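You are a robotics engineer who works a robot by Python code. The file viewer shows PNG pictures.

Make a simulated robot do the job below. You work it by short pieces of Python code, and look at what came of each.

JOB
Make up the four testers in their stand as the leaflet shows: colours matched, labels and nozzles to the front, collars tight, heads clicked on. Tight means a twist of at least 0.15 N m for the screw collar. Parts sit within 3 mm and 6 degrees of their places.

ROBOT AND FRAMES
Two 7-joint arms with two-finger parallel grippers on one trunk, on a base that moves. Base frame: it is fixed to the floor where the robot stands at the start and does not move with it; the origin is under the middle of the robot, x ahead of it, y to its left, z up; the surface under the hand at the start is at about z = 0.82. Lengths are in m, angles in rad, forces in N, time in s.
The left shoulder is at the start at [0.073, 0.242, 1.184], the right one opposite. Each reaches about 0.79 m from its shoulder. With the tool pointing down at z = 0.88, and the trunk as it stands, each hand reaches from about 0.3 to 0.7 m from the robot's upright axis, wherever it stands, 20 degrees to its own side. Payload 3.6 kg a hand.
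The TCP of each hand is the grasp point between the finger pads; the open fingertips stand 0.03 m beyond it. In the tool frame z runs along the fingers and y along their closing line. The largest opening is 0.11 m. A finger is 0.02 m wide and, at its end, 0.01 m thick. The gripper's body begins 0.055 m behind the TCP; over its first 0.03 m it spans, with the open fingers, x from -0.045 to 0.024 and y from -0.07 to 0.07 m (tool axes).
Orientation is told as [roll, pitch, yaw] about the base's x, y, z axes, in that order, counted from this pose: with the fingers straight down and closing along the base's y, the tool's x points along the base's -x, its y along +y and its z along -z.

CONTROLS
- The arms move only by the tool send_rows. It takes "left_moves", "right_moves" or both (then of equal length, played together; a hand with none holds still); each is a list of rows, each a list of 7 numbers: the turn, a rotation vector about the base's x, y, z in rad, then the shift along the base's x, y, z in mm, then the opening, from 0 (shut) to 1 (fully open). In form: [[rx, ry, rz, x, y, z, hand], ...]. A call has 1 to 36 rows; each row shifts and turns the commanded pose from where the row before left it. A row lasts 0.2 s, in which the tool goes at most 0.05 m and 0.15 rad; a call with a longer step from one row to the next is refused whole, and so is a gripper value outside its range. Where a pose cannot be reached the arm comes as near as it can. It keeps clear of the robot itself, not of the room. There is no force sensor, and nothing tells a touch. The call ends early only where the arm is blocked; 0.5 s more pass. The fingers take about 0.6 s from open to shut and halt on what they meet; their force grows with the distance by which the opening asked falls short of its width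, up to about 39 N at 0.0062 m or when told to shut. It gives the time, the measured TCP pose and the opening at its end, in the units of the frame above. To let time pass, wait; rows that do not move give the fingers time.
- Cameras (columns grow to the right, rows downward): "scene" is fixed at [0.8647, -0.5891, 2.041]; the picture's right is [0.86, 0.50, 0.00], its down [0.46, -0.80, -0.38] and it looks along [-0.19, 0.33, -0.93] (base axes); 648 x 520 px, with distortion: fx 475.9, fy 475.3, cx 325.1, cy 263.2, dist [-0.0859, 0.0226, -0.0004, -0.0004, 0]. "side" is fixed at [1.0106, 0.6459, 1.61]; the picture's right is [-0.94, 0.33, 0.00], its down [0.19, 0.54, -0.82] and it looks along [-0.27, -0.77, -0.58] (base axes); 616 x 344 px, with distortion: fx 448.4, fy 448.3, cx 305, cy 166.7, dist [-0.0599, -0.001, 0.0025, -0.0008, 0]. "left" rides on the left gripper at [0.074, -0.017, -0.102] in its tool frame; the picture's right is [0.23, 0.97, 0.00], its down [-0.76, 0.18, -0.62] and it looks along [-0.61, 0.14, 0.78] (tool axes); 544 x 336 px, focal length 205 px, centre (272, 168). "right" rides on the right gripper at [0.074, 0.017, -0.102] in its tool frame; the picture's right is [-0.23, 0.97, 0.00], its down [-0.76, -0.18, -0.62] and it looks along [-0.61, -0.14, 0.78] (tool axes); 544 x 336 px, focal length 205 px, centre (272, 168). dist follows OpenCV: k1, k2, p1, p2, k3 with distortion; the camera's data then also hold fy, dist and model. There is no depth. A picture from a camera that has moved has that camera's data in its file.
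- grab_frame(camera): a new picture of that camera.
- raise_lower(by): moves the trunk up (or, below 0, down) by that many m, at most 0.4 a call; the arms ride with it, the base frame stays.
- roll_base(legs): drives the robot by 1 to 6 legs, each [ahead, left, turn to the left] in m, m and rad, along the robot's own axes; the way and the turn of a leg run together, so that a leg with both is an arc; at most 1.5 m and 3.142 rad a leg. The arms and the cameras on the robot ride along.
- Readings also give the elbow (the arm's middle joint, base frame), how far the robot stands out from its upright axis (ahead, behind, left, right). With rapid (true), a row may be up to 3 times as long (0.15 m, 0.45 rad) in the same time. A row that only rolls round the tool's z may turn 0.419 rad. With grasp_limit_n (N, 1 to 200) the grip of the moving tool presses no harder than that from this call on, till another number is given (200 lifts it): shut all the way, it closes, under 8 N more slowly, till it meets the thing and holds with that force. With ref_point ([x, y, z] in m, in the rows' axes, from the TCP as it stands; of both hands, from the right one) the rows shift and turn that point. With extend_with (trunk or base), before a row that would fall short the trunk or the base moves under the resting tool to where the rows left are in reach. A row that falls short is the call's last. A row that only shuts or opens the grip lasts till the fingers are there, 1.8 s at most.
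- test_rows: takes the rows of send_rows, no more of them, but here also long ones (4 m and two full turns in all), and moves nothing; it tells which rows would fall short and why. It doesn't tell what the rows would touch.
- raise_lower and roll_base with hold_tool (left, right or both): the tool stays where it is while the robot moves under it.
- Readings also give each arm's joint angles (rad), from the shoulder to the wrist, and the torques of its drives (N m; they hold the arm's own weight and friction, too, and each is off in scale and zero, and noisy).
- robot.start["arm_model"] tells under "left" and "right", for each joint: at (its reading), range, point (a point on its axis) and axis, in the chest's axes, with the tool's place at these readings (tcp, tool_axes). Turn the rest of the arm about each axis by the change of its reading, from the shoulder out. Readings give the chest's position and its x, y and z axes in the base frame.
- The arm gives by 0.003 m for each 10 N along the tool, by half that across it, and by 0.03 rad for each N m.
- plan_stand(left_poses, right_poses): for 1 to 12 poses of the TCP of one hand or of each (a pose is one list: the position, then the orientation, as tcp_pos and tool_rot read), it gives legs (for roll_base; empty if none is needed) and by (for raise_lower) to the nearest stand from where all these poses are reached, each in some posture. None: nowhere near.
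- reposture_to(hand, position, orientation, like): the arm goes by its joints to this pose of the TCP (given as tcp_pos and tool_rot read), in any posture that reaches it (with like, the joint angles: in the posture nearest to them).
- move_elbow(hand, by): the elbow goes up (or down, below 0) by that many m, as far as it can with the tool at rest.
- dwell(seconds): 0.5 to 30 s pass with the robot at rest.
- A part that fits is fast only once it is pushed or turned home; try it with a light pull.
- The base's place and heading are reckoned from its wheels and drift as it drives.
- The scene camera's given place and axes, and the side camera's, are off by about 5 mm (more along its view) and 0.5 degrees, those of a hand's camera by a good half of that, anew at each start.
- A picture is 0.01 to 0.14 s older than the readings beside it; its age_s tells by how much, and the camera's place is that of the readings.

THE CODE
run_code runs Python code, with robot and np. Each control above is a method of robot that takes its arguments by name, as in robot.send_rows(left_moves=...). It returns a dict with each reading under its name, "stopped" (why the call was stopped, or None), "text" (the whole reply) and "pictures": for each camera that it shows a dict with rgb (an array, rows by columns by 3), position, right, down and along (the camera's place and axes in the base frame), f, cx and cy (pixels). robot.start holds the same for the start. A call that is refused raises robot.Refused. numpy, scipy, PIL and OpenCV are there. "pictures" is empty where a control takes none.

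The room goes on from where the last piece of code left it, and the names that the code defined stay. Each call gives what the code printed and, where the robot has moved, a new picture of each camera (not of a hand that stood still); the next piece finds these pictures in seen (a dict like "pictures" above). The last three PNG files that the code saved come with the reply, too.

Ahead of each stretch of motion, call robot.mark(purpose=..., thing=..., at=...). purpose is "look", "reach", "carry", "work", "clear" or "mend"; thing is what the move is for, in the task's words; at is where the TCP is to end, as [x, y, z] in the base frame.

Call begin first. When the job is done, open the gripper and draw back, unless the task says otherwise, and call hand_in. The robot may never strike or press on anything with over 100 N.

Request:
begin()

```text
The code runs in /workdir/runs/start0.
time: 0.0
left_tcp_pos: [0.5543, 0.2113, 1.0841]
left_tool_rot: [0.0, 0.0, 0.0]
left_opening: 0.1097
left_joint angles: [1.831, 0.62, -1.454, 1.436, 2.414, -2.199, 1.606]
left_joint torques: [10.53, -1.57, 7.99, -0.57, -0.15, 0.22, -0.09]
left_elbow: [0.3439, 0.4, 1.219]
right_tcp_pos: [0.4188, -0.1432, 1.0504]
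right_tool_rot: [-0.001, 0.001, 0.001]
right_opening: 0.1099
right_joint angles: [1.848, 0.686, -1.529, 2.044, -2.089, 2.004, -2.44]
right_joint torques: [13.31, -0.65, 6.18, -1.06, 0.08, 0.01, -0.07]
right_elbow: [0.3305, -0.4177, 1.2204]
trunk travel left (down, up): [-0.3, 0.463]
robot x, y, heading: [-0.0005, -0.0005, -0.0]
stands out: [0.608, 0.273, 0.469, 0.478]
chest position: [0.0535, 0.0001, 1.1876]
chest axes: [[0.989, 0.0, -0.148], [0.0, 1.0, 0.0], [0.148, 0.0, 0.989]]
at 0 s; pictures: scene, right, left, side
```

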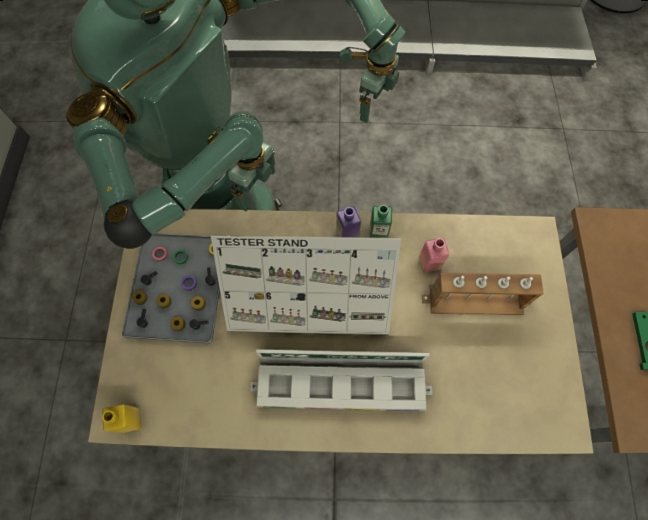

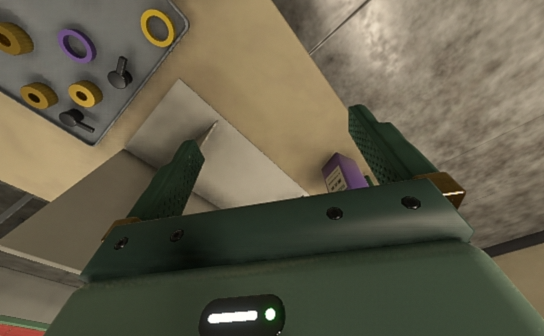

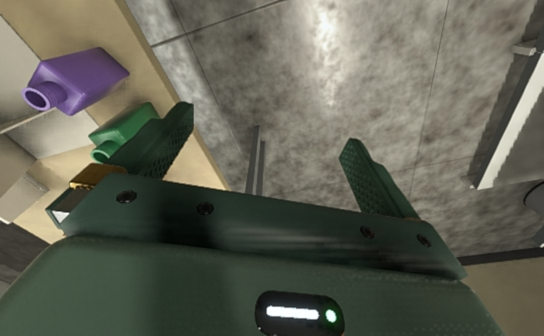

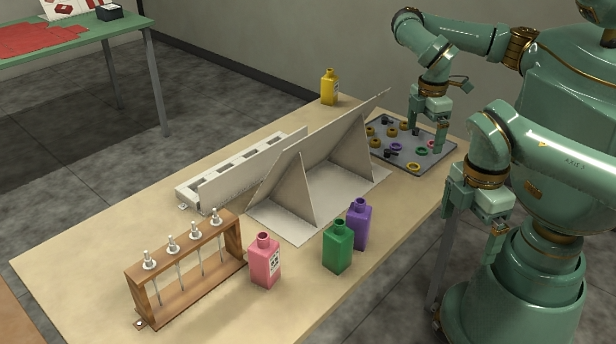

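```python
from PIL import Image
import cv2, os
S=robot.start
print(S.keys())
for k,v in S.items():
    if k not in('pictures',): print(k, v)
for k,p in S['pictures'].items():
    print(k,{a:(b if a!='rgb' else b.shape) for a,b in p.items()})
def crop(p,x0,y0,x1,y1,s,name):
    im=p['rgb'] if isinstance(p,dict) else p
    c=cv2.resize(im[y0:y1,x0:x1],None,fx=s,fy=s,interpolation=cv2.INTER_CUBIC)
    Image.fromarray(c).save(name)
sc=S['pictures']['scene']
crop(sc,205,230,410,340,7,'a.png')
crop(sc,90,195,330,450,5,'b.png')
crop(sc,320,195,560,420,5,'c.png')
```

```text
dict_keys(['stopped', 'text', 'time', 'left_tcp_pos', 'left_tool_rot', 'left_opening', 'left_joint angles', 'left_joint torques', 'left_elbow', 'right_tcp_pos', 'right_tool_rot', 'right_opening', 'right_joint angles', 'right_joint torques', 'right_elbow', 'trunk travel left (down, up)', 'robot x, y, heading', 'stands out', 'chest position', 'chest axes', 'pictures', 'arm_model'])
stopped None
text time: 0.0
left_tcp_pos: [0.5543, 0.2113, 1.0841]
left_tool_rot: [0.0, 0.0, 0.0]
left_opening: 0.1097
left_joint angles: [1.831, 0.62, -1.454, 1.436, 2.414, -2.199, 1.606]
left_joint torques: [10.53, -1.57, 7.99, -0.57, -0.15, 0.22, -0.09]
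left_elbow: [0.3439, 0.4, 1.219]
right_tcp_pos: [0.4188, -0.1432, 1.0504]
right_tool_rot: [-0.001, 0.001, 0.001]
right_opening: 0.1099
right_joint angles: [1.848, 0.686, -1.529, 2.044, -2.089, 2.004, -2.44]
right_joint torques: [13.31, -0.65, 6.18, -1.06, 0.08, 0.01, -0.07]
right_elbow: [0.3305, -0.4177, 1.2204]
trunk travel left (down, up): [-0.3, 0.463]
robot x, y, heading: [-0.0005, -0.0005, -0.0]
stands out: [0.608, 0.273, 0.469, 0.478]
chest position: [0.0535, 0.0001, 1.1876]
chest axes: [[0.989, 0.0, -0.148], [0.0, 1.0, 0.0], [0.148, 0.0, 0.989]]
time 0.0
left_tcp_pos [0.5543, 0.2113, 1.0841]
left_tool_rot [0.0, 0.0, 0.0]
left_opening 0.1097
left_joint angles [1.831, 0.62, -1.454, 1.436, 2.414, -2.199, 1.606]
left_joint torques [10.53, -1.57, 7.99, -0.57, -0.15, 0.22, -0.09]
left_elbow [0.3439, 0.4, 1.219]
right_tcp_pos [0.4188, -0.1432, 1.0504]
right_tool_rot [-0.001, 0.001, 0.001]
right_opening 0.1099
right_joint angles [1.848, 0.686, -1.529, 2.044, -2.089, 2.004, -2.44]
right_joint torques [13.31, -0.65, 6.18, -1.06, 0.08, 0.01, -0.07]
right_elbow [0.3305, -0.4177, 1.2204]
trunk travel left (down, up) [-0.3, 0.463]
robot x, y, heading [-0.0005, -0.0005, -0.0]
stands out [0.608, 0.273, 0.469, 0.478]
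chest position [0.0535, 0.0001, 1.1876]
chest axes [[0.989, 0.0, -0.148], [0.0, 1.0, 0.0], [0.148, 0.0, 0.989]]
arm_model {'left': {'at': [1.83033, 0.61977, -1.45334, 1.43693, 2.41379, -2.19946, 1.60623], 'range': [[-1.15192, 2.96706], [-0.40143, 2.56563], [-2.56563, 2.56563], [0.03491, 2.51327], [-2.86234, 2.86234], [-2.86234, 2.86234], [-3.00197, 3.00197]], 'point': [[0.0193, 0.1737, 0.0002], [0.0193, 0.2417, 0.0002], [0.0929, 0.2961, 0.0198], [0.2801, 0.3993, 0.0732], [0.3586, 0.3526, 0.1047], [0.4815, 0.2108, 0.1609], [0.4896, 0.2108, 0.1065]], 'axis': [[0.0, -1.0, 0.0], [-0.2573, 0.0, 0.9663], [-0.7866, -0.5808, -0.2094], [0.3213, -0.0955, -0.9422], [-0.6274, 0.7237, -0.2873], [-0.9301, 0.03, 0.366], [-0.1486, 0.0002, 0.9889]], 'slides': [False, False, False, False, False, False, False], 'tcp': [0.5097, 0.2108, -0.027], 'tool_axes': [[-0.9889, -0.0009, -0.1486], [-0.0008, 1.0, -0.0003], [0.1486, -0.0002, -0.9889]]}, 'right': {'at': [1.84795, 0.68661, -1.52943, 2.04448, -2.08864, 2.00329, -2.44067], 'range': [[-1.15192, 2.96706], [-0.40143, 2.56563], [-2.56563, 2.56563], [0.03491, 2.51327], [-2.86234, 2.86234], [-2.86234, 2.86234], [-3.00197, 3.00197]], 'point': [[0.0193, -0.1737, 0.0002], [0.0193, -0.2417, 0.0002], [0.0889, -0.3011, 0.02], [0.2688, -0.417, 0.0726], [0.3138, -0.3331, 0.0895], [0.3515, -0.1418, 0.1077], [0.3596, -0.1418, 0.0533]], 'axis': [[0.0, -1.0, 0.0], [0.2742, 0.0, -0.9617], [0.7438, -0.6339, 0.212], [-0.2992, -0.032, 0.9537], [0.1925, 0.9769, 0.0932], [-0.4787, 0.6614, -0.5774], [0.1476, -0.0004, -0.989]], 'slides': [False, False, False, False, False, False, False], 'tcp': [0.3795, -0.1419, -0.0802], 'tool_axes': [[-0.989, -0.0002, -0.1476], [-0.0001, 1.0, -0.0004], [0.1476, -0.0004, -0.989]]}}
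scene {'position': array([ 0.8647, -0.5891,  2.041 ]), 'right': array([0.8647, 0.5022, 0.    ]), 'down': array([ 0.4649, -0.8005, -0.3782]), 'along': array([-0.19  ,  0.3271, -0.9257]), 'f': 475.9, 'cx': 325.1, 'cy': 263.2, 'fy': 475.3, 'dist': array([-0.0859,  0.0226, -0.0004, -0.0004,  0.    ]), 'model': 'radial', 'age_s': 0.089, 'rgb': (520, 648, 3)}
right {'position': array([ 0.3439, -0.1253,  1.1532]), 'right': array([0.2254, 0.9743, 0.    ]), 'down': array([ 0.7626, -0.1764,  0.6224]), 'along': array([ 0.6063, -0.1403, -0.7827]), 'f': 205.1, 'cx': 272.0, 'cy': 168.0, 'age_s': 0.05, 'rgb': (336, 544, 3)}
left {'position': array([0.482 , 0.1923, 1.1874]), 'right': array([-2.282e-01,  9.736e-01, -8.000e-04]), 'down': array([0.7611, 0.179 , 0.6234]), 'along': array([ 0.6071,  0.1417, -0.7819]), 'f': 205.1, 'cx': 272.0, 'cy': 168.0, 'age_s': 0.046, 'rgb': (336, 544, 3)}
side {'position': array([1.0106, 0.6459, 1.61  ]), 'right': array([-0.9432,  0.3321,  0.    ]), 'down': array([ 0.1918,  0.5448, -0.8163]), 'along': array([-0.2711, -0.77  , -0.5776]), 'f': 448.4, 'cx': 305.0, 'cy': 166.7, 'fy': 448.3, 'dist': array([-0.0599, -0.001 ,  0.0025, -0.0008,  0.    ]), 'model': 'radial', 'age_s': 0.091, 'rgb': (344, 616, 3)}
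at 0 s; pictures: a.png, b.png, c.png
```

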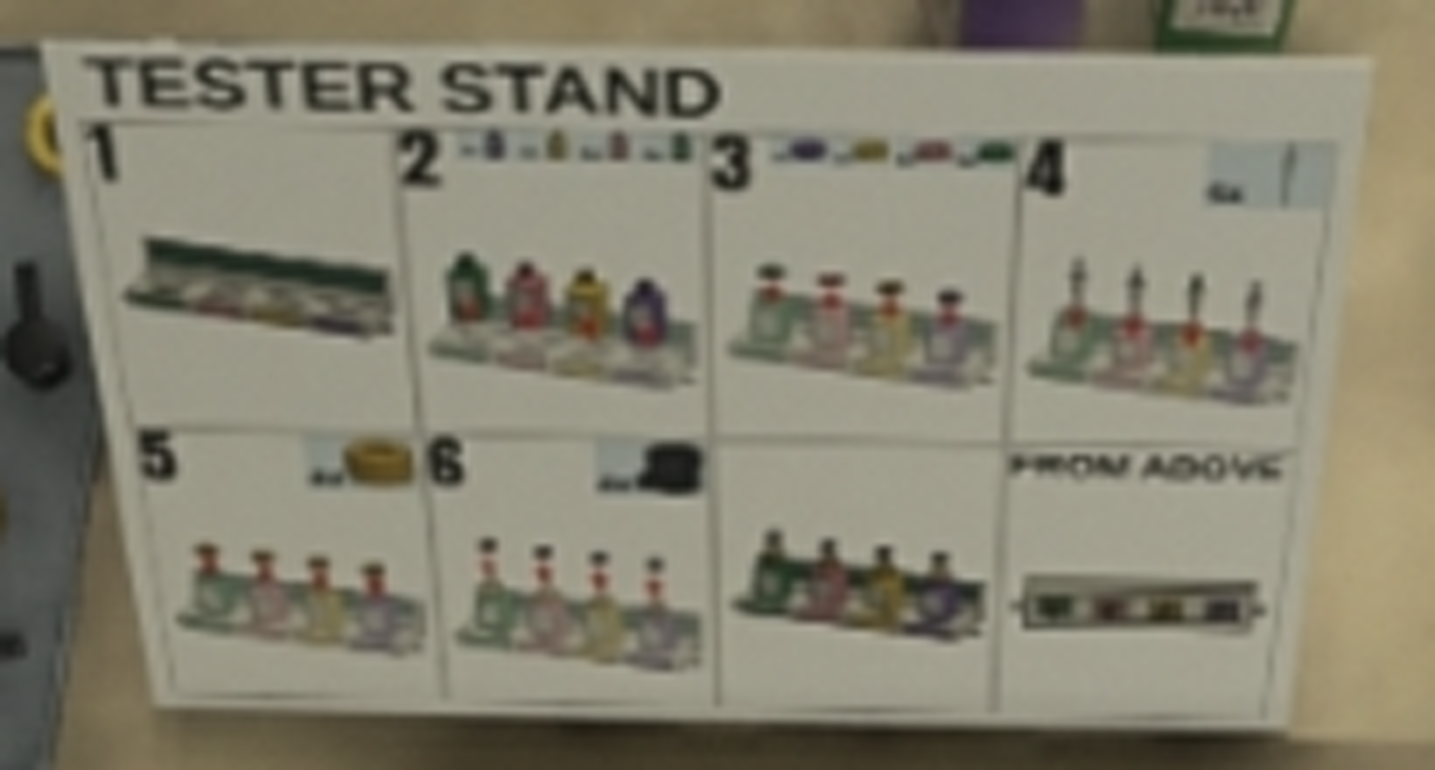

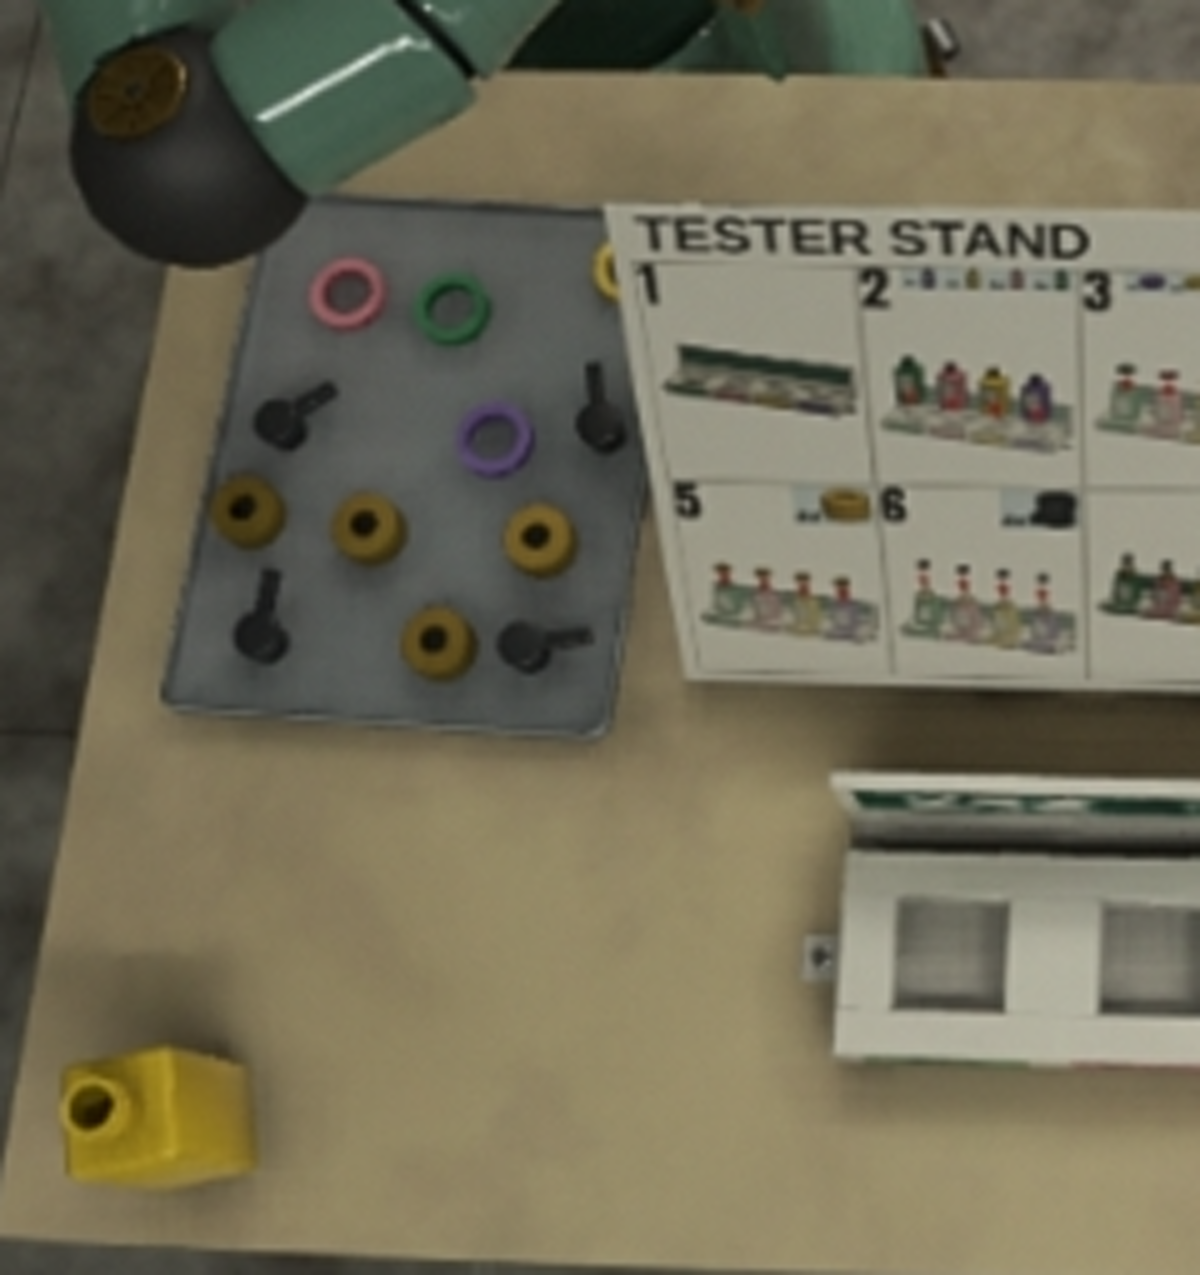

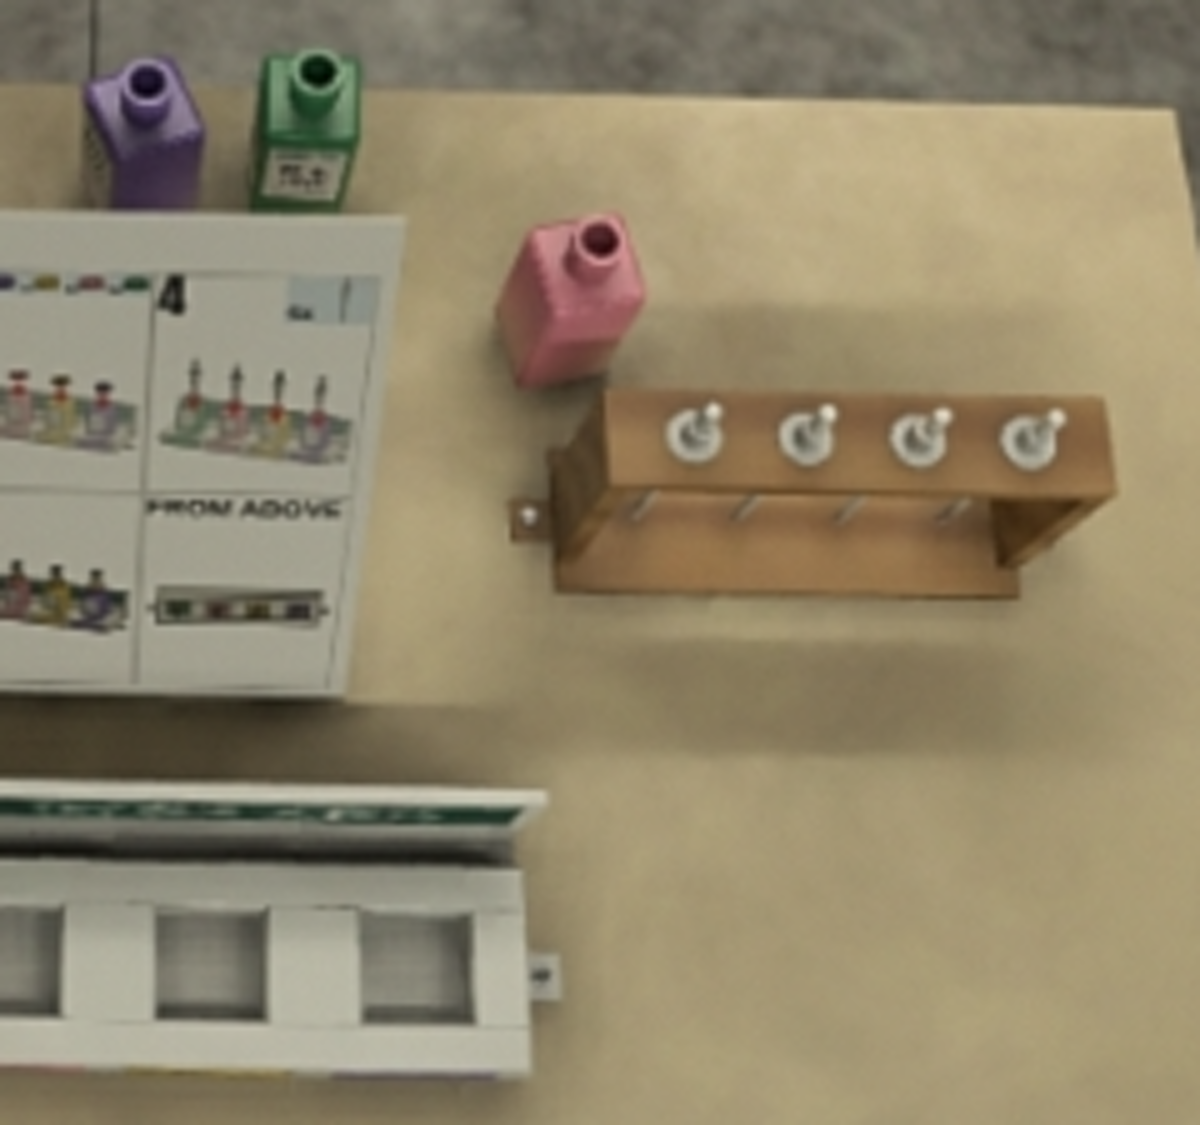

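```python
def K(p):
    return np.array([[p['f'],0,p['cx']],[0,p.get('fy',p['f']),p['cy']],[0,0,1.]])
def D(p): return np.array(p.get('dist',np.zeros(5)),float)
def Rc(p): return np.array([p['right'],p['down'],p['along']],float)
def ray(p,u,v):
    n=cv2.undistortPoints(np.array([[[u,v]]],float),K(p),D(p))[0,0]
    d=Rc(p).T@np.array([n[0],n[1],1]); return d/np.linalg.norm(d)
def onz(p,u,v,z):
    d=ray(p,u,v); o=np.array(p['position']); return o+d*(z-o[2])/d[2]
def proj(p,X):
    X=np.atleast_2d(np.array(X,float))
    Y=(X-p['position'])@Rc(p).T
    uv,_=cv2.projectPoints(Y,np.zeros(3),np.zeros(3),K(p),D(p))
    return uv[:,0,:]
def tri(obs):
    A=np.zeros((3,3));b=np.zeros(3)
    for p,u,v in obs:
        d=ray(p,u,v);M=np.eye(3)-np.outer(d,d);A+=M;b+=M@p['position']
    X=np.linalg.solve(A,b)
    return X,[np.round(proj(p,X)[0]-[u,v],1) for p,u,v in obs]
np.set_printoptions(precision=4,suppress=True,linewidth=160)
sd=S['pictures']['side']
fr=[robot.grab_frame(camera='scene') for i in range(2)]
print(fr[0].keys())
a=fr[0]['pictures']['scene']['rgb'].astype(float);b=fr[1]['pictures']['scene']['rgb'].astype(float)
print(np.abs(a-b).mean(), np.abs(a-sc['rgb']).mean())
crop(sd,100,180,390,344,5,'a.png')
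crop(sd,290,50,480,200,7,'b.png')
crop(sd,160,90,400,250,6,'c.png')
```

```text
dict_keys(['stopped', 'text', 'taken', 'pictures'])
0.7993916191832858 0.8008823994935106
at 0 s; pictures: a.png, b.png, c.png
```

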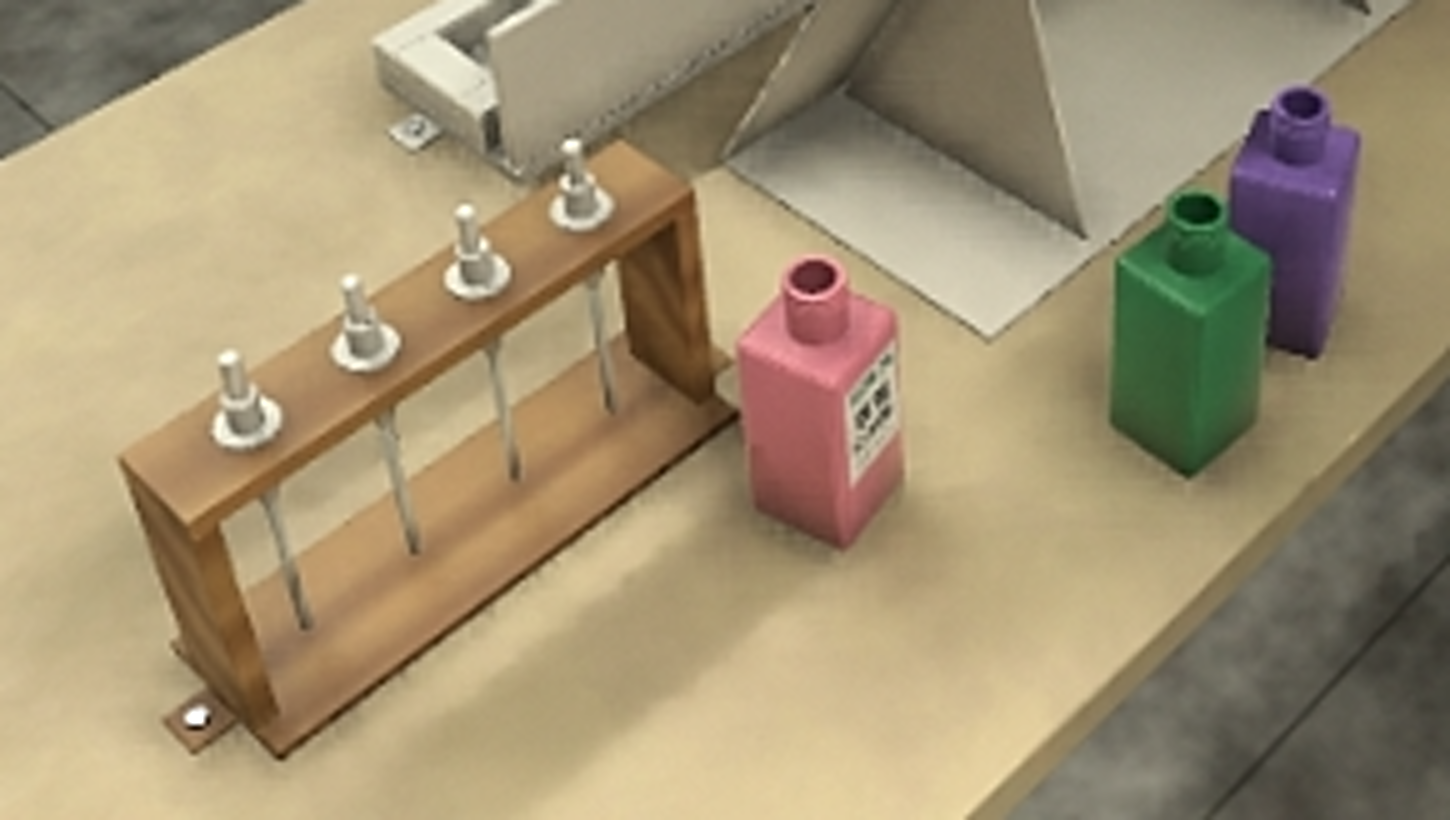

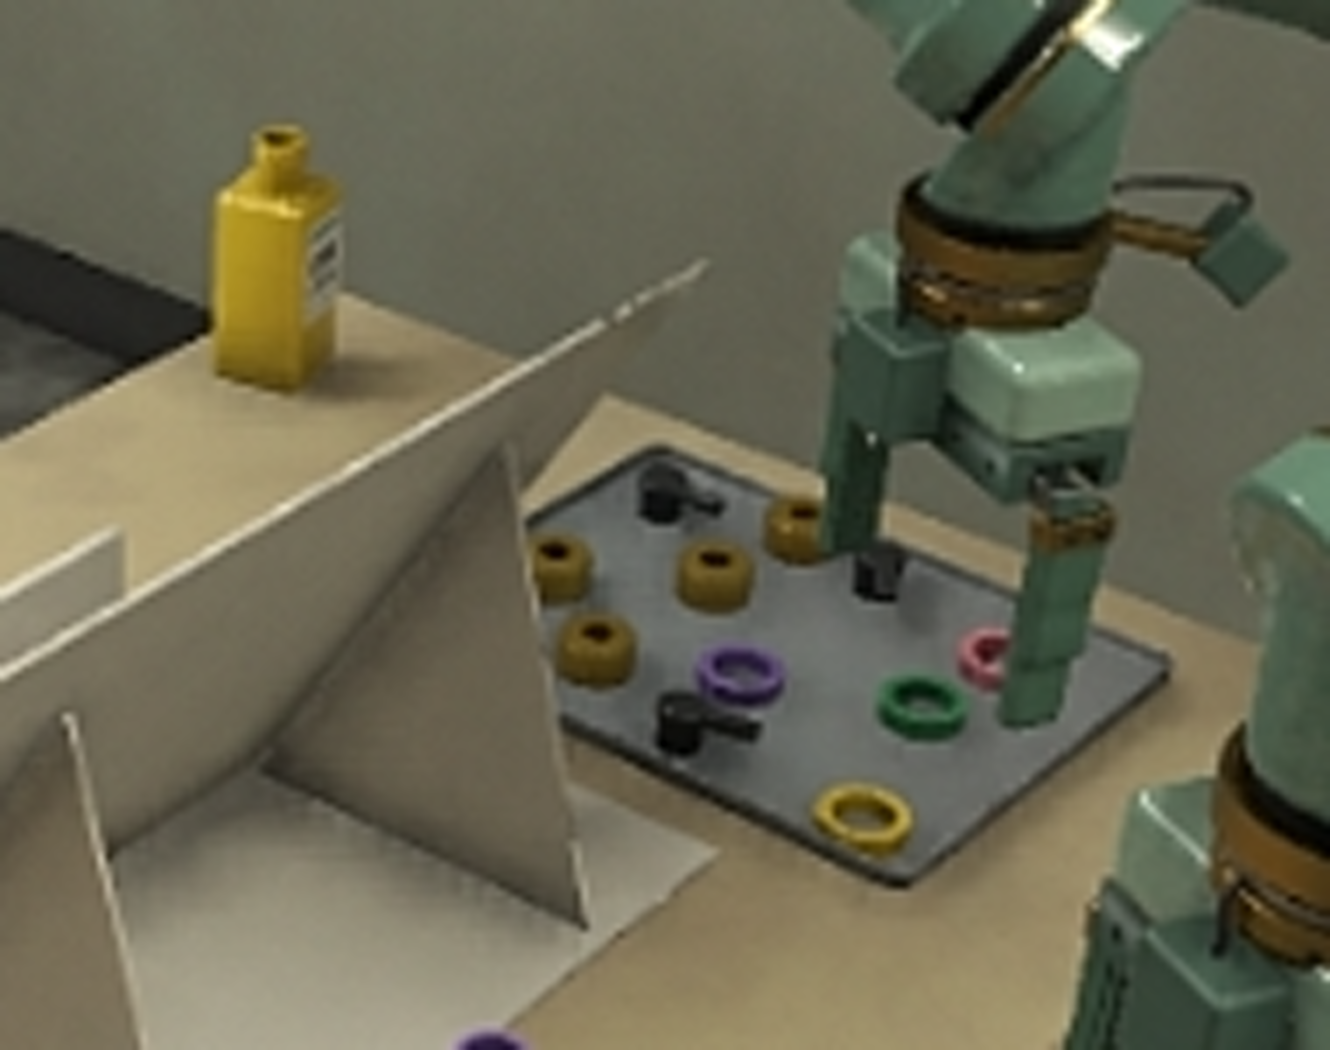

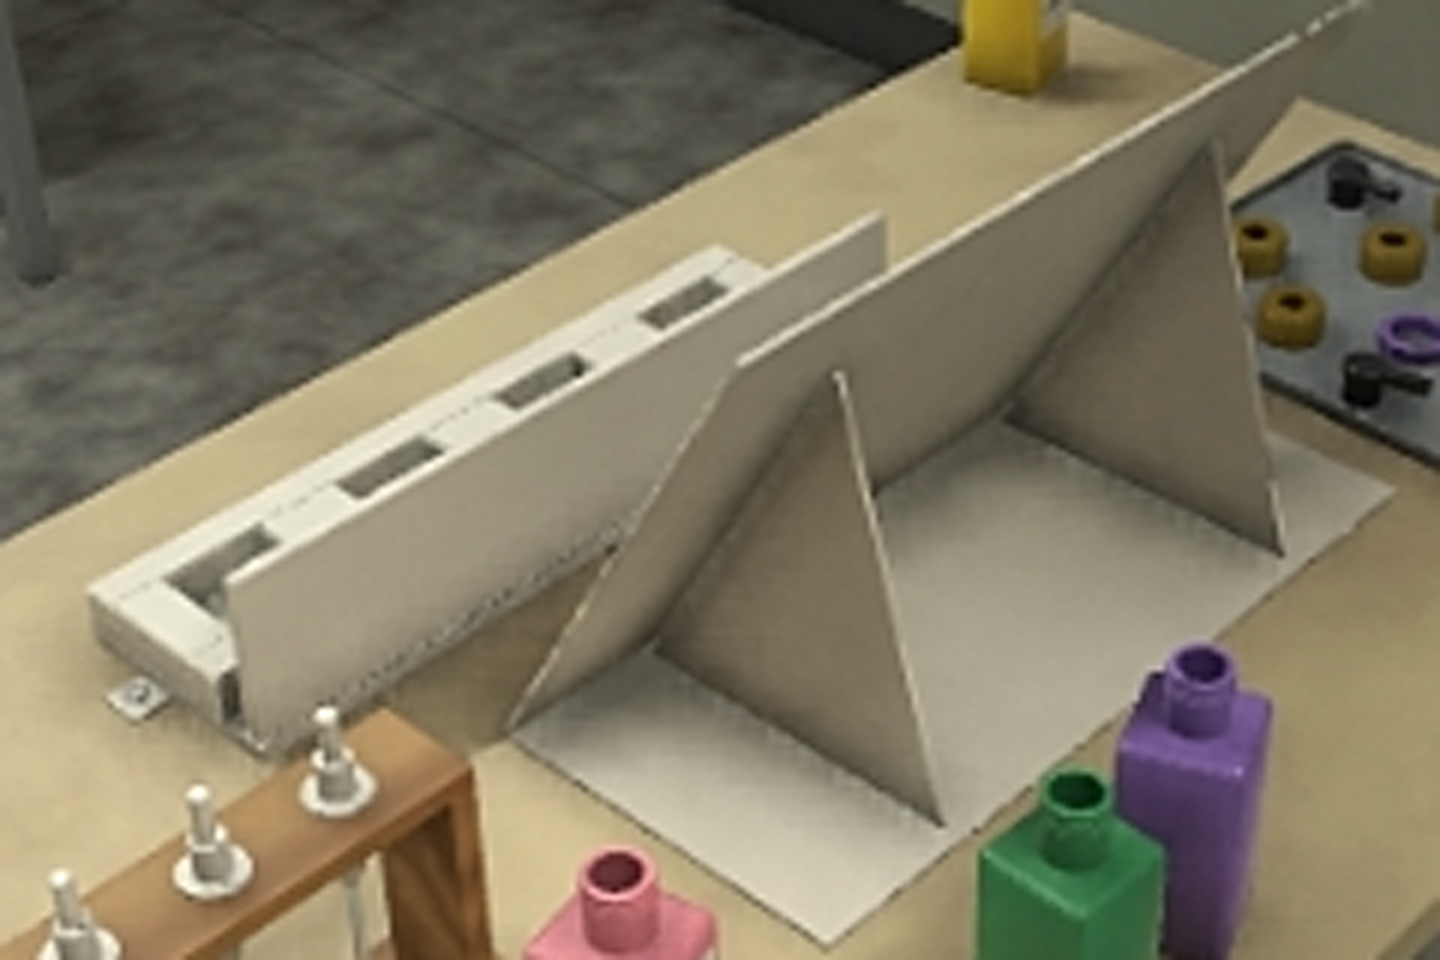

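```python
def avg(cam,n=8):
    ps=[robot.grab_frame(camera=cam)['pictures'][cam] for i in range(n)]
    p=dict(ps[-1]); p['rgb']=np.clip(np.mean([q['rgb'].astype(float) for q in ps],0)+.5,0,255).astype(np.uint8); return p
sc0=avg('scene',6); sd0=avg('side',6); R0=avg('right',4); L0=avg('left',4)
cb=lambda X,Y:(sc,90+X/5,195+Y/5)
cc=lambda X,Y:(sc,320+X/5,195+Y/5)
sa=lambda X,Y:(sd,100+X/5,180+Y/5)
sb=lambda X,Y:(sd,290+X/7,50+Y/7)
s3=lambda X,Y:(sd,160+X/6,90+Y/6)
pts={
'purple_top':[cc(147,80),sa(1301,103)],
'green_top':[cc(319,70),sa(1197,209)],
'pink_top':[cc(599,238),sa(815,275)],
'yellow_top':[cb(90,1105),sb(279,138)],
'pump1':[cc(714,410),sa(571,146)],
'pump2':[cc(829,412),sa(464,212)],
'pump3':[cc(943,415),sa(350,282)],
'pump4':[cc(1058,417),sa(229,358)],
'racktop_a':[cc(605,391),sa(693,183)],
'racktop_b':[cc(609,487),sa(620,140)],
'racktop_c':[cc(1103,397),sa(191,523)],
'racktop_d':[cc(1116,492),sa(120,460)],
'standscrewR':[cc(541,975),s3(138,692)],
'standFR':[cc(531,1074),s3(88,592)],
'standFL':[cb(836,1056),s3(716,245)],
'backboardR':[cc(547,795),s3(235,580)],
'backboardL':[cb(832,775),s3(882,213)],
'leafTL':[cb(606,205),sb(706,262)],
'leafTR':[cc(405,217),s3(742,362)],
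'leafBR':[cc(345,695),s3(510,733)],
'ring_purple':[cb(495,437),sb(741,669)],
'ring_green':[cb(453,309),sb(922,701)],
'collar_a':[cb(364,523),sb(714,556)],
'collar_b':[cb(535,536),sb(597,632)],
'collar_c':[cb(433,639),sb(556,550)],
'collar_d':[cb(241,508),sb(802,512)],
'tray_FL':[cb(165,705),sb(660,447)],
}
P={}
for k,o in pts.items():
    X,r=tri(o);P[k]=X;print(k,X,r)
for n,(u,v) in dict(FL=(89,442),FR=(592,453),BR=(555,217),BL=(128,208)).items(): print(n,onz(sc,u,v,0.82))
```

```text
purple_top [ 0.6281 -0.0523  0.9615] [array([1. , 1.1]), array([ 1.6, -0.5])]
green_top [ 0.7012 -0.0022  0.9616] [array([0.9, 0.8]), array([ 1.4, -0.4])]
pink_top [ 0.8665 -0.016   0.9627] [array([0.8, 0.6]), array([ 1.3, -0.3])]
yellow_top [ 0.4143 -0.7666  0.961 ] [array([1., 1.]), array([ 0.8, -0.3])]
pump1 [ 0.9511 -0.0881  0.9978] [array([0.7, 0.4]), array([ 1. , -0.1])]
pump2 [ 0.9992 -0.0614  0.9981] [array([0.7, 0.4]), array([ 1. , -0.1])]
pump3 [ 1.0473 -0.0353  0.9983] [array([0.7, 0.3]), array([ 1. , -0.1])]
pump4 [ 1.0954 -0.0084  0.9987] [array([0.4, 0.2]), array([ 0.6, -0. ])]
racktop_a [ 0.9026 -0.0889  0.9623] [array([0.5, 0.3]), array([ 0.7, -0.1])]
racktop_b [ 0.926  -0.1316  0.9589] [array([0.7, 0.4]), array([ 0.9, -0.1])]
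racktop_c [1.1194 0.0337 0.9617] [array([0.3, 0.1]), array([ 0.5, -0. ])]
racktop_d [ 1.1437 -0.0088  0.9594] [array([0.5, 0.2]), array([ 0.8, -0.1])]
standscrewR [ 1.0128 -0.3292  0.8331] [array([0.5, 0.3]), array([ 0.6, -0.1])]
standFR [ 1.0261 -0.3791  0.8564] [array([0.4, 0.2]), array([ 0.4, -0. ])]
standFL [ 0.6686 -0.5761  0.8583] [array([0.3, 0.2]), array([ 0.2, -0.1])]
backboardR [ 0.9663 -0.2722  0.9262] [array([0.2, 0.1]), array([ 0.2, -0. ])]
backboardL [ 0.6092 -0.4693  0.9258] [array([0.7, 0.6]), array([ 0.7, -0.2])]
leafTL [ 0.4199 -0.3242  1.0885] [array([0.7, 0.9]), array([ 0.8, -0.4])]
leafTR [ 0.7871 -0.1183  1.0905] [array([0.8, 0.6]), array([ 1. , -0.2])]
leafBR [ 0.8612 -0.2502  0.8304] [array([0.4, 0.3]), array([ 0.5, -0.1])]
ring_purple [ 0.3309 -0.3984  0.838 ] [array([0.7, 0.8]), array([ 0.8, -0.4])]
ring_green [ 0.265  -0.3491  0.8369] [array([0.7, 0.8]), array([ 0.8, -0.4])]
collar_a [ 0.3046 -0.4751  0.8503] [array([0.8, 0.8]), array([ 0.8, -0.4])]
collar_b [ 0.3871 -0.4344  0.8483] [array([0.8, 0.9]), array([ 0.9, -0.4])]
collar_c [ 0.3731 -0.507   0.8487] [array([0.6, 0.7]), array([ 0.7, -0.3])]
collar_d [ 0.2408 -0.5021  0.8481] [array([0.8, 0.9]), array([ 0.8, -0.4])]
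tray_FL [ 0.2639 -0.6073  0.8332] [array([0.4, 0.3]), array([ 0.3, -0.1])]
FL [ 0.35   -0.8636  0.82  ]
FR [ 1.4375 -0.265   0.82  ]
BR [1.1266 0.3103 0.82  ]
BL [ 0.0217 -0.2977  0.82  ]
at 0 s; pictures: none, as the robot has not moved
```

```python
d=P['standFR']-P['standFL']; TH=np.arctan2(d[1],d[0]); print(np.degrees(TH))
EU=np.array([np.cos(TH),np.sin(TH),0]);EW=np.array([-np.sin(TH),np.cos(TH),0]);EZ=np.array([0,0,1.])
RT=np.array([EU,EW,EZ])
def T(X): return np.array(X)@RT.T
def B(U): return np.array(U)@RT
for k,X in P.items(): print(k,T(X))
for n,(u,v) in dict(cab1=(28,135),cab2=(5,208),shelf1=(230,62),shelf2=(595,75),imgBL=(0,519),imgBR=(647,519),imgL=(0,350)).items(): print(n,T(onz(sc,u,v,0.0)))
for n,(u,v) in dict(wall1=(160,47),wall2=(320,110),leg=(167,135)).items(): print(n,T(onz(sd,u,v,0.0)))
crop(sd0,0,0,616,344,2.4,'a.png')
crop(sc0,0,0,420,300,3.4,'b.png')
crop(sd0,400,130,616,344,5,'c.png')
```

```text
28.857602501819006
purple_top [ 0.5249 -0.349   0.9615]
green_top [ 0.6131 -0.3404  0.9616]
pink_top [ 0.7511 -0.4322  0.9627]
yellow_top [-0.0071 -0.8714  0.961 ]
pump1 [ 0.7905 -0.5362  0.9978]
pump2 [ 0.8455 -0.5361  0.9981]
pump3 [ 0.9002 -0.5363  0.9983]
pump4 [ 0.9553 -0.536   0.9987]
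racktop_a [ 0.7476 -0.5135  0.9623]
racktop_b [ 0.7475 -0.5622  0.9589]
racktop_c [ 0.9966 -0.5108  0.9617]
racktop_d [ 0.9975 -0.5597  0.9594]
standscrewR [ 0.7281 -0.7771  0.8331]
standFR [ 0.7157 -0.8272  0.8564]
standFL [ 0.3076 -0.8272  0.8583]
backboardR [ 0.7149 -0.7047  0.9262]
backboardL [ 0.307  -0.705   0.9258]
leafTL [ 0.2113 -0.4866  1.0885]
leafTR [ 0.6323 -0.4835  1.0905]
leafBR [ 0.6335 -0.6348  0.8304]
ring_purple [ 0.0975 -0.5086  0.838 ]
ring_green [ 0.0637 -0.4336  0.8369]
collar_a [ 0.0374 -0.5631  0.8503]
collar_b [ 0.1294 -0.5672  0.8483]
collar_c [ 0.0821 -0.6241  0.8487]
collar_d [-0.0314 -0.556   0.8481]
tray_FL [-0.0619 -0.6593  0.8332]
cab1 [-1.1745  0.6162  0.    ]
cab2 [-1.1709  0.1655  0.    ]
shelf1 [-0.1179  1.1336  0.    ]
shelf2 [1.9913 1.114  0.    ]
imgBL [-0.8145 -1.2307  0.    ]
imgBR [ 1.7619 -1.1735  0.    ]
imgL [-0.9904 -0.5527  0.    ]
wall1 [-1.0958 -3.9464  0.    ]
wall2 [-1.1325 -1.8483  0.    ]
leg [-0.1479 -2.4081  0.    ]
at 0 s; pictures: a.png, b.png, c.png
```

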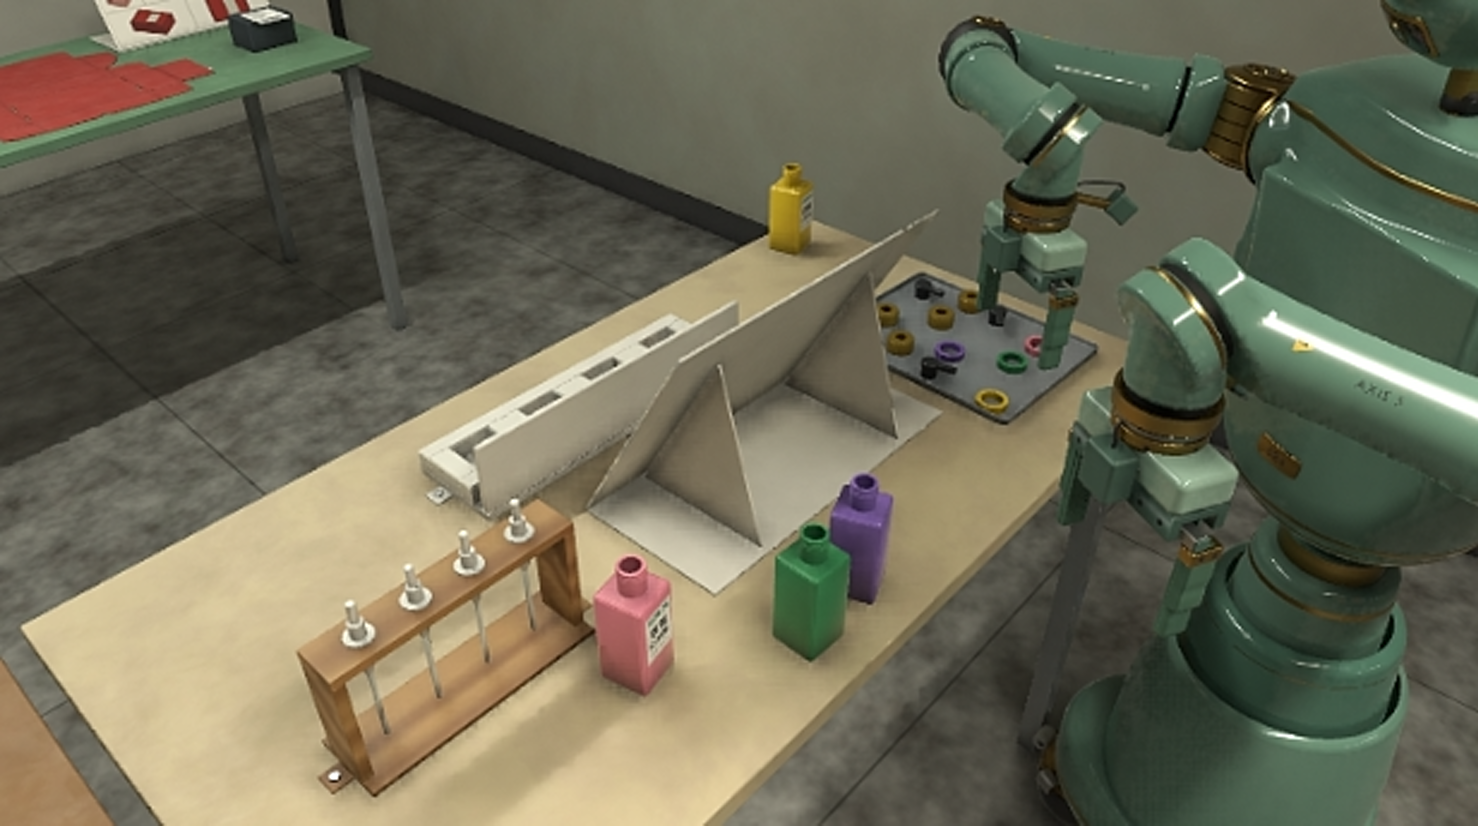

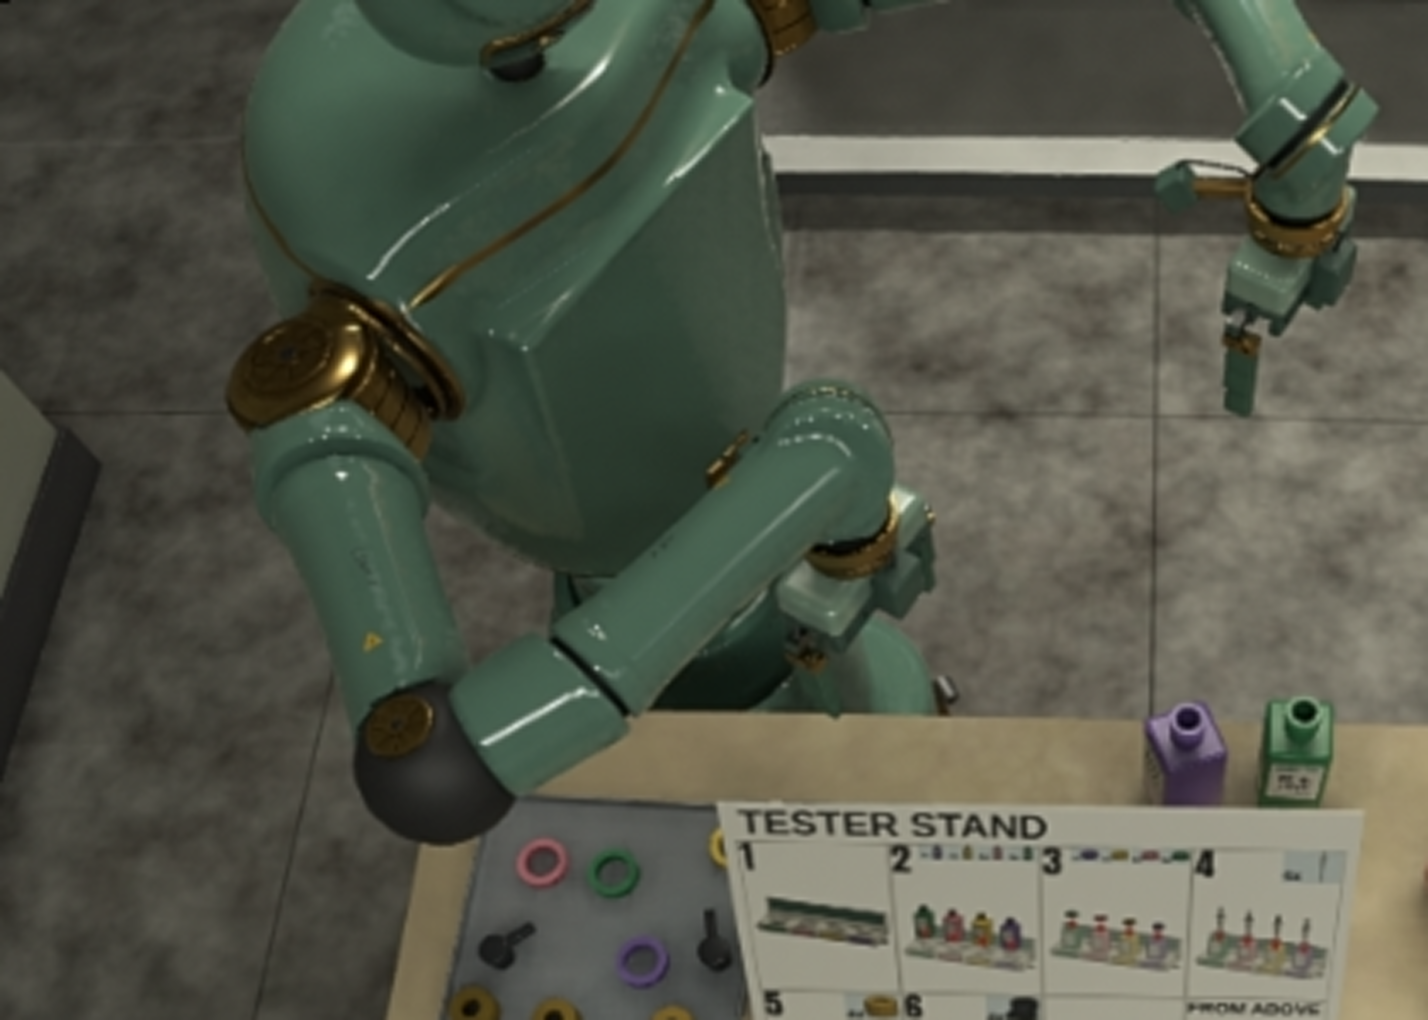

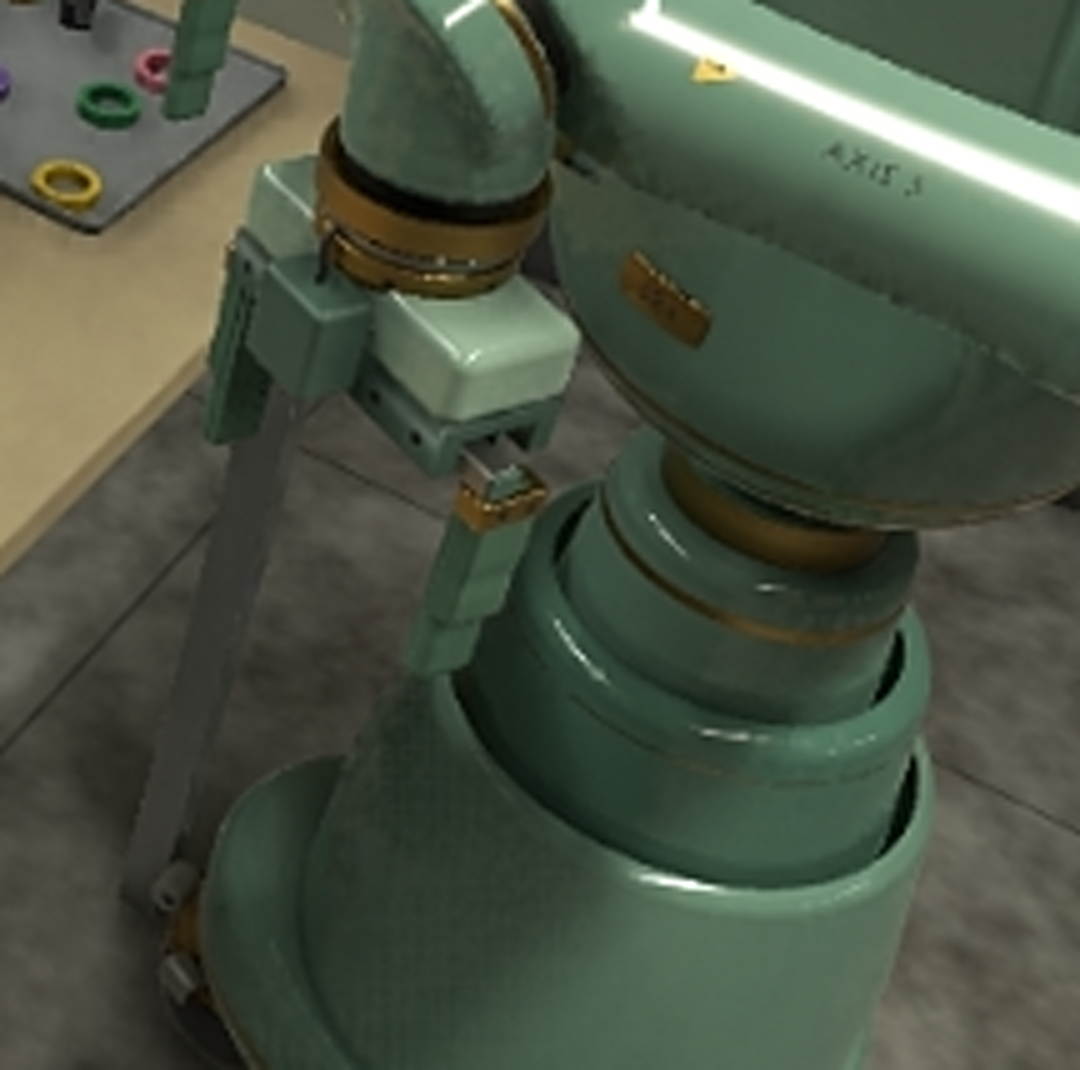

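```python
from scipy.spatial.transform import Rotation as Rot
from scipy.optimize import least_squares
def overlay(p,polys,box,s,name=None,pts=None):
    x0,y0,x1,y1=box
    c=cv2.resize(p['rgb'][y0:y1,x0:x1],None,fx=s,fy=s,interpolation=cv2.INTER_CUBIC).copy()
    for poly,col in polys:
        uv=(proj(p,poly)-[x0,y0])*s-0.5
        cv2.polylines(c,[np.round(uv*16).astype(np.int32)],False,col,1,cv2.LINE_AA,4)
    if name: Image.fromarray(c).save(name)
    return c
def circ(c,r,n=72,ax=(np.array([1.,0,0]),np.array([0,1.,0]))):
    t=np.linspace(0,2*np.pi,n+1); return np.array(c)+r*(np.outer(np.cos(t),ax[0])+np.outer(np.sin(t),ax[1]))
pl=[(circ([0,0,z],r),col) for z,r,col in [(0.825,0.15,(255,0,0)),(0.75,0.08,(255,255,0)),(0.65,0.13,(0,255,255)),(0.5,0.16,(255,0,255)),(0.1,0.3,(255,255,255))]]
pl.append((np.array([[0,0,0],[0,0,1.2]]),(255,255,255)))
overlay(sd0,pl,(400,0,616,344),3.5,'a.png')
overlay(sc0,pl,(50,0,330,260),4,'b.png')
AM=S['arm_model']
def fk_chest(h,q,full=False):
    m=AM[h];R=np.eye(3);t=np.zeros(3);pts=[]
    for i in range(7):
        p=np.array(m['point'][i]);a=np.array(m['axis'][i]);a=a/np.linalg.norm(a)
        pts.append(R@p+t)
        Ri=Rot.from_rotvec(a*(q[i]-m['at'][i])).as_matrix()
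        t=R@(p-Ri@p)+t;R=R@Ri
    pos=R@np.array(m['tcp'])+t;Rt=R@np.array(m['tool_axes']).T
    return (pos,Rt,np.array(pts)) if full else (pos,Rt)
R00=np.diag([-1.,1,-1])
def toolR(rpy): return Rot.from_euler('xyz',rpy).as_matrix()@R00
Cp=np.array(S['chest position']);Cr=np.array(S['chest axes']).T
for h in('left','right'):
    p,R,pts=fk_chest(h,S[h+'_joint angles'],True);print(Cr@p+Cp,'\n',Cr@R,'\n',pts@Cr.T+Cp)
```

```text
[0.5538 0.2112 1.0856] 
 [[-1.     -0.002   0.0006]
 [-0.0021  1.     -0.0004]
 [-0.0006 -0.0004 -1.    ]] 
 [[0.0726 0.1738 1.1849]
 [0.0726 0.2418 1.1849]
 [0.1483 0.2962 1.1935]
 [0.3413 0.3995 1.2187]
 [0.4236 0.3529 1.2382]
 [0.5537 0.2112 1.2756]
 [0.5536 0.2112 1.2206]]
[ 0.417  -0.1417  1.0523] 
 [[-1.      0.0007 -0.0002]
 [ 0.0007  1.     -0.0005]
 [ 0.0002 -0.0005 -1.    ]] 
 [[ 0.0726 -0.1736  1.1849]
 [ 0.0726 -0.2416  1.1849]
 [ 0.1444 -0.301   1.1942]
 [ 0.3302 -0.4167  1.2197]
 [ 0.3772 -0.3328  1.2298]
 [ 0.4171 -0.1415  1.2422]
 [ 0.4171 -0.1415  1.1872]]
at 0 s; pictures: a.png, b.png
```

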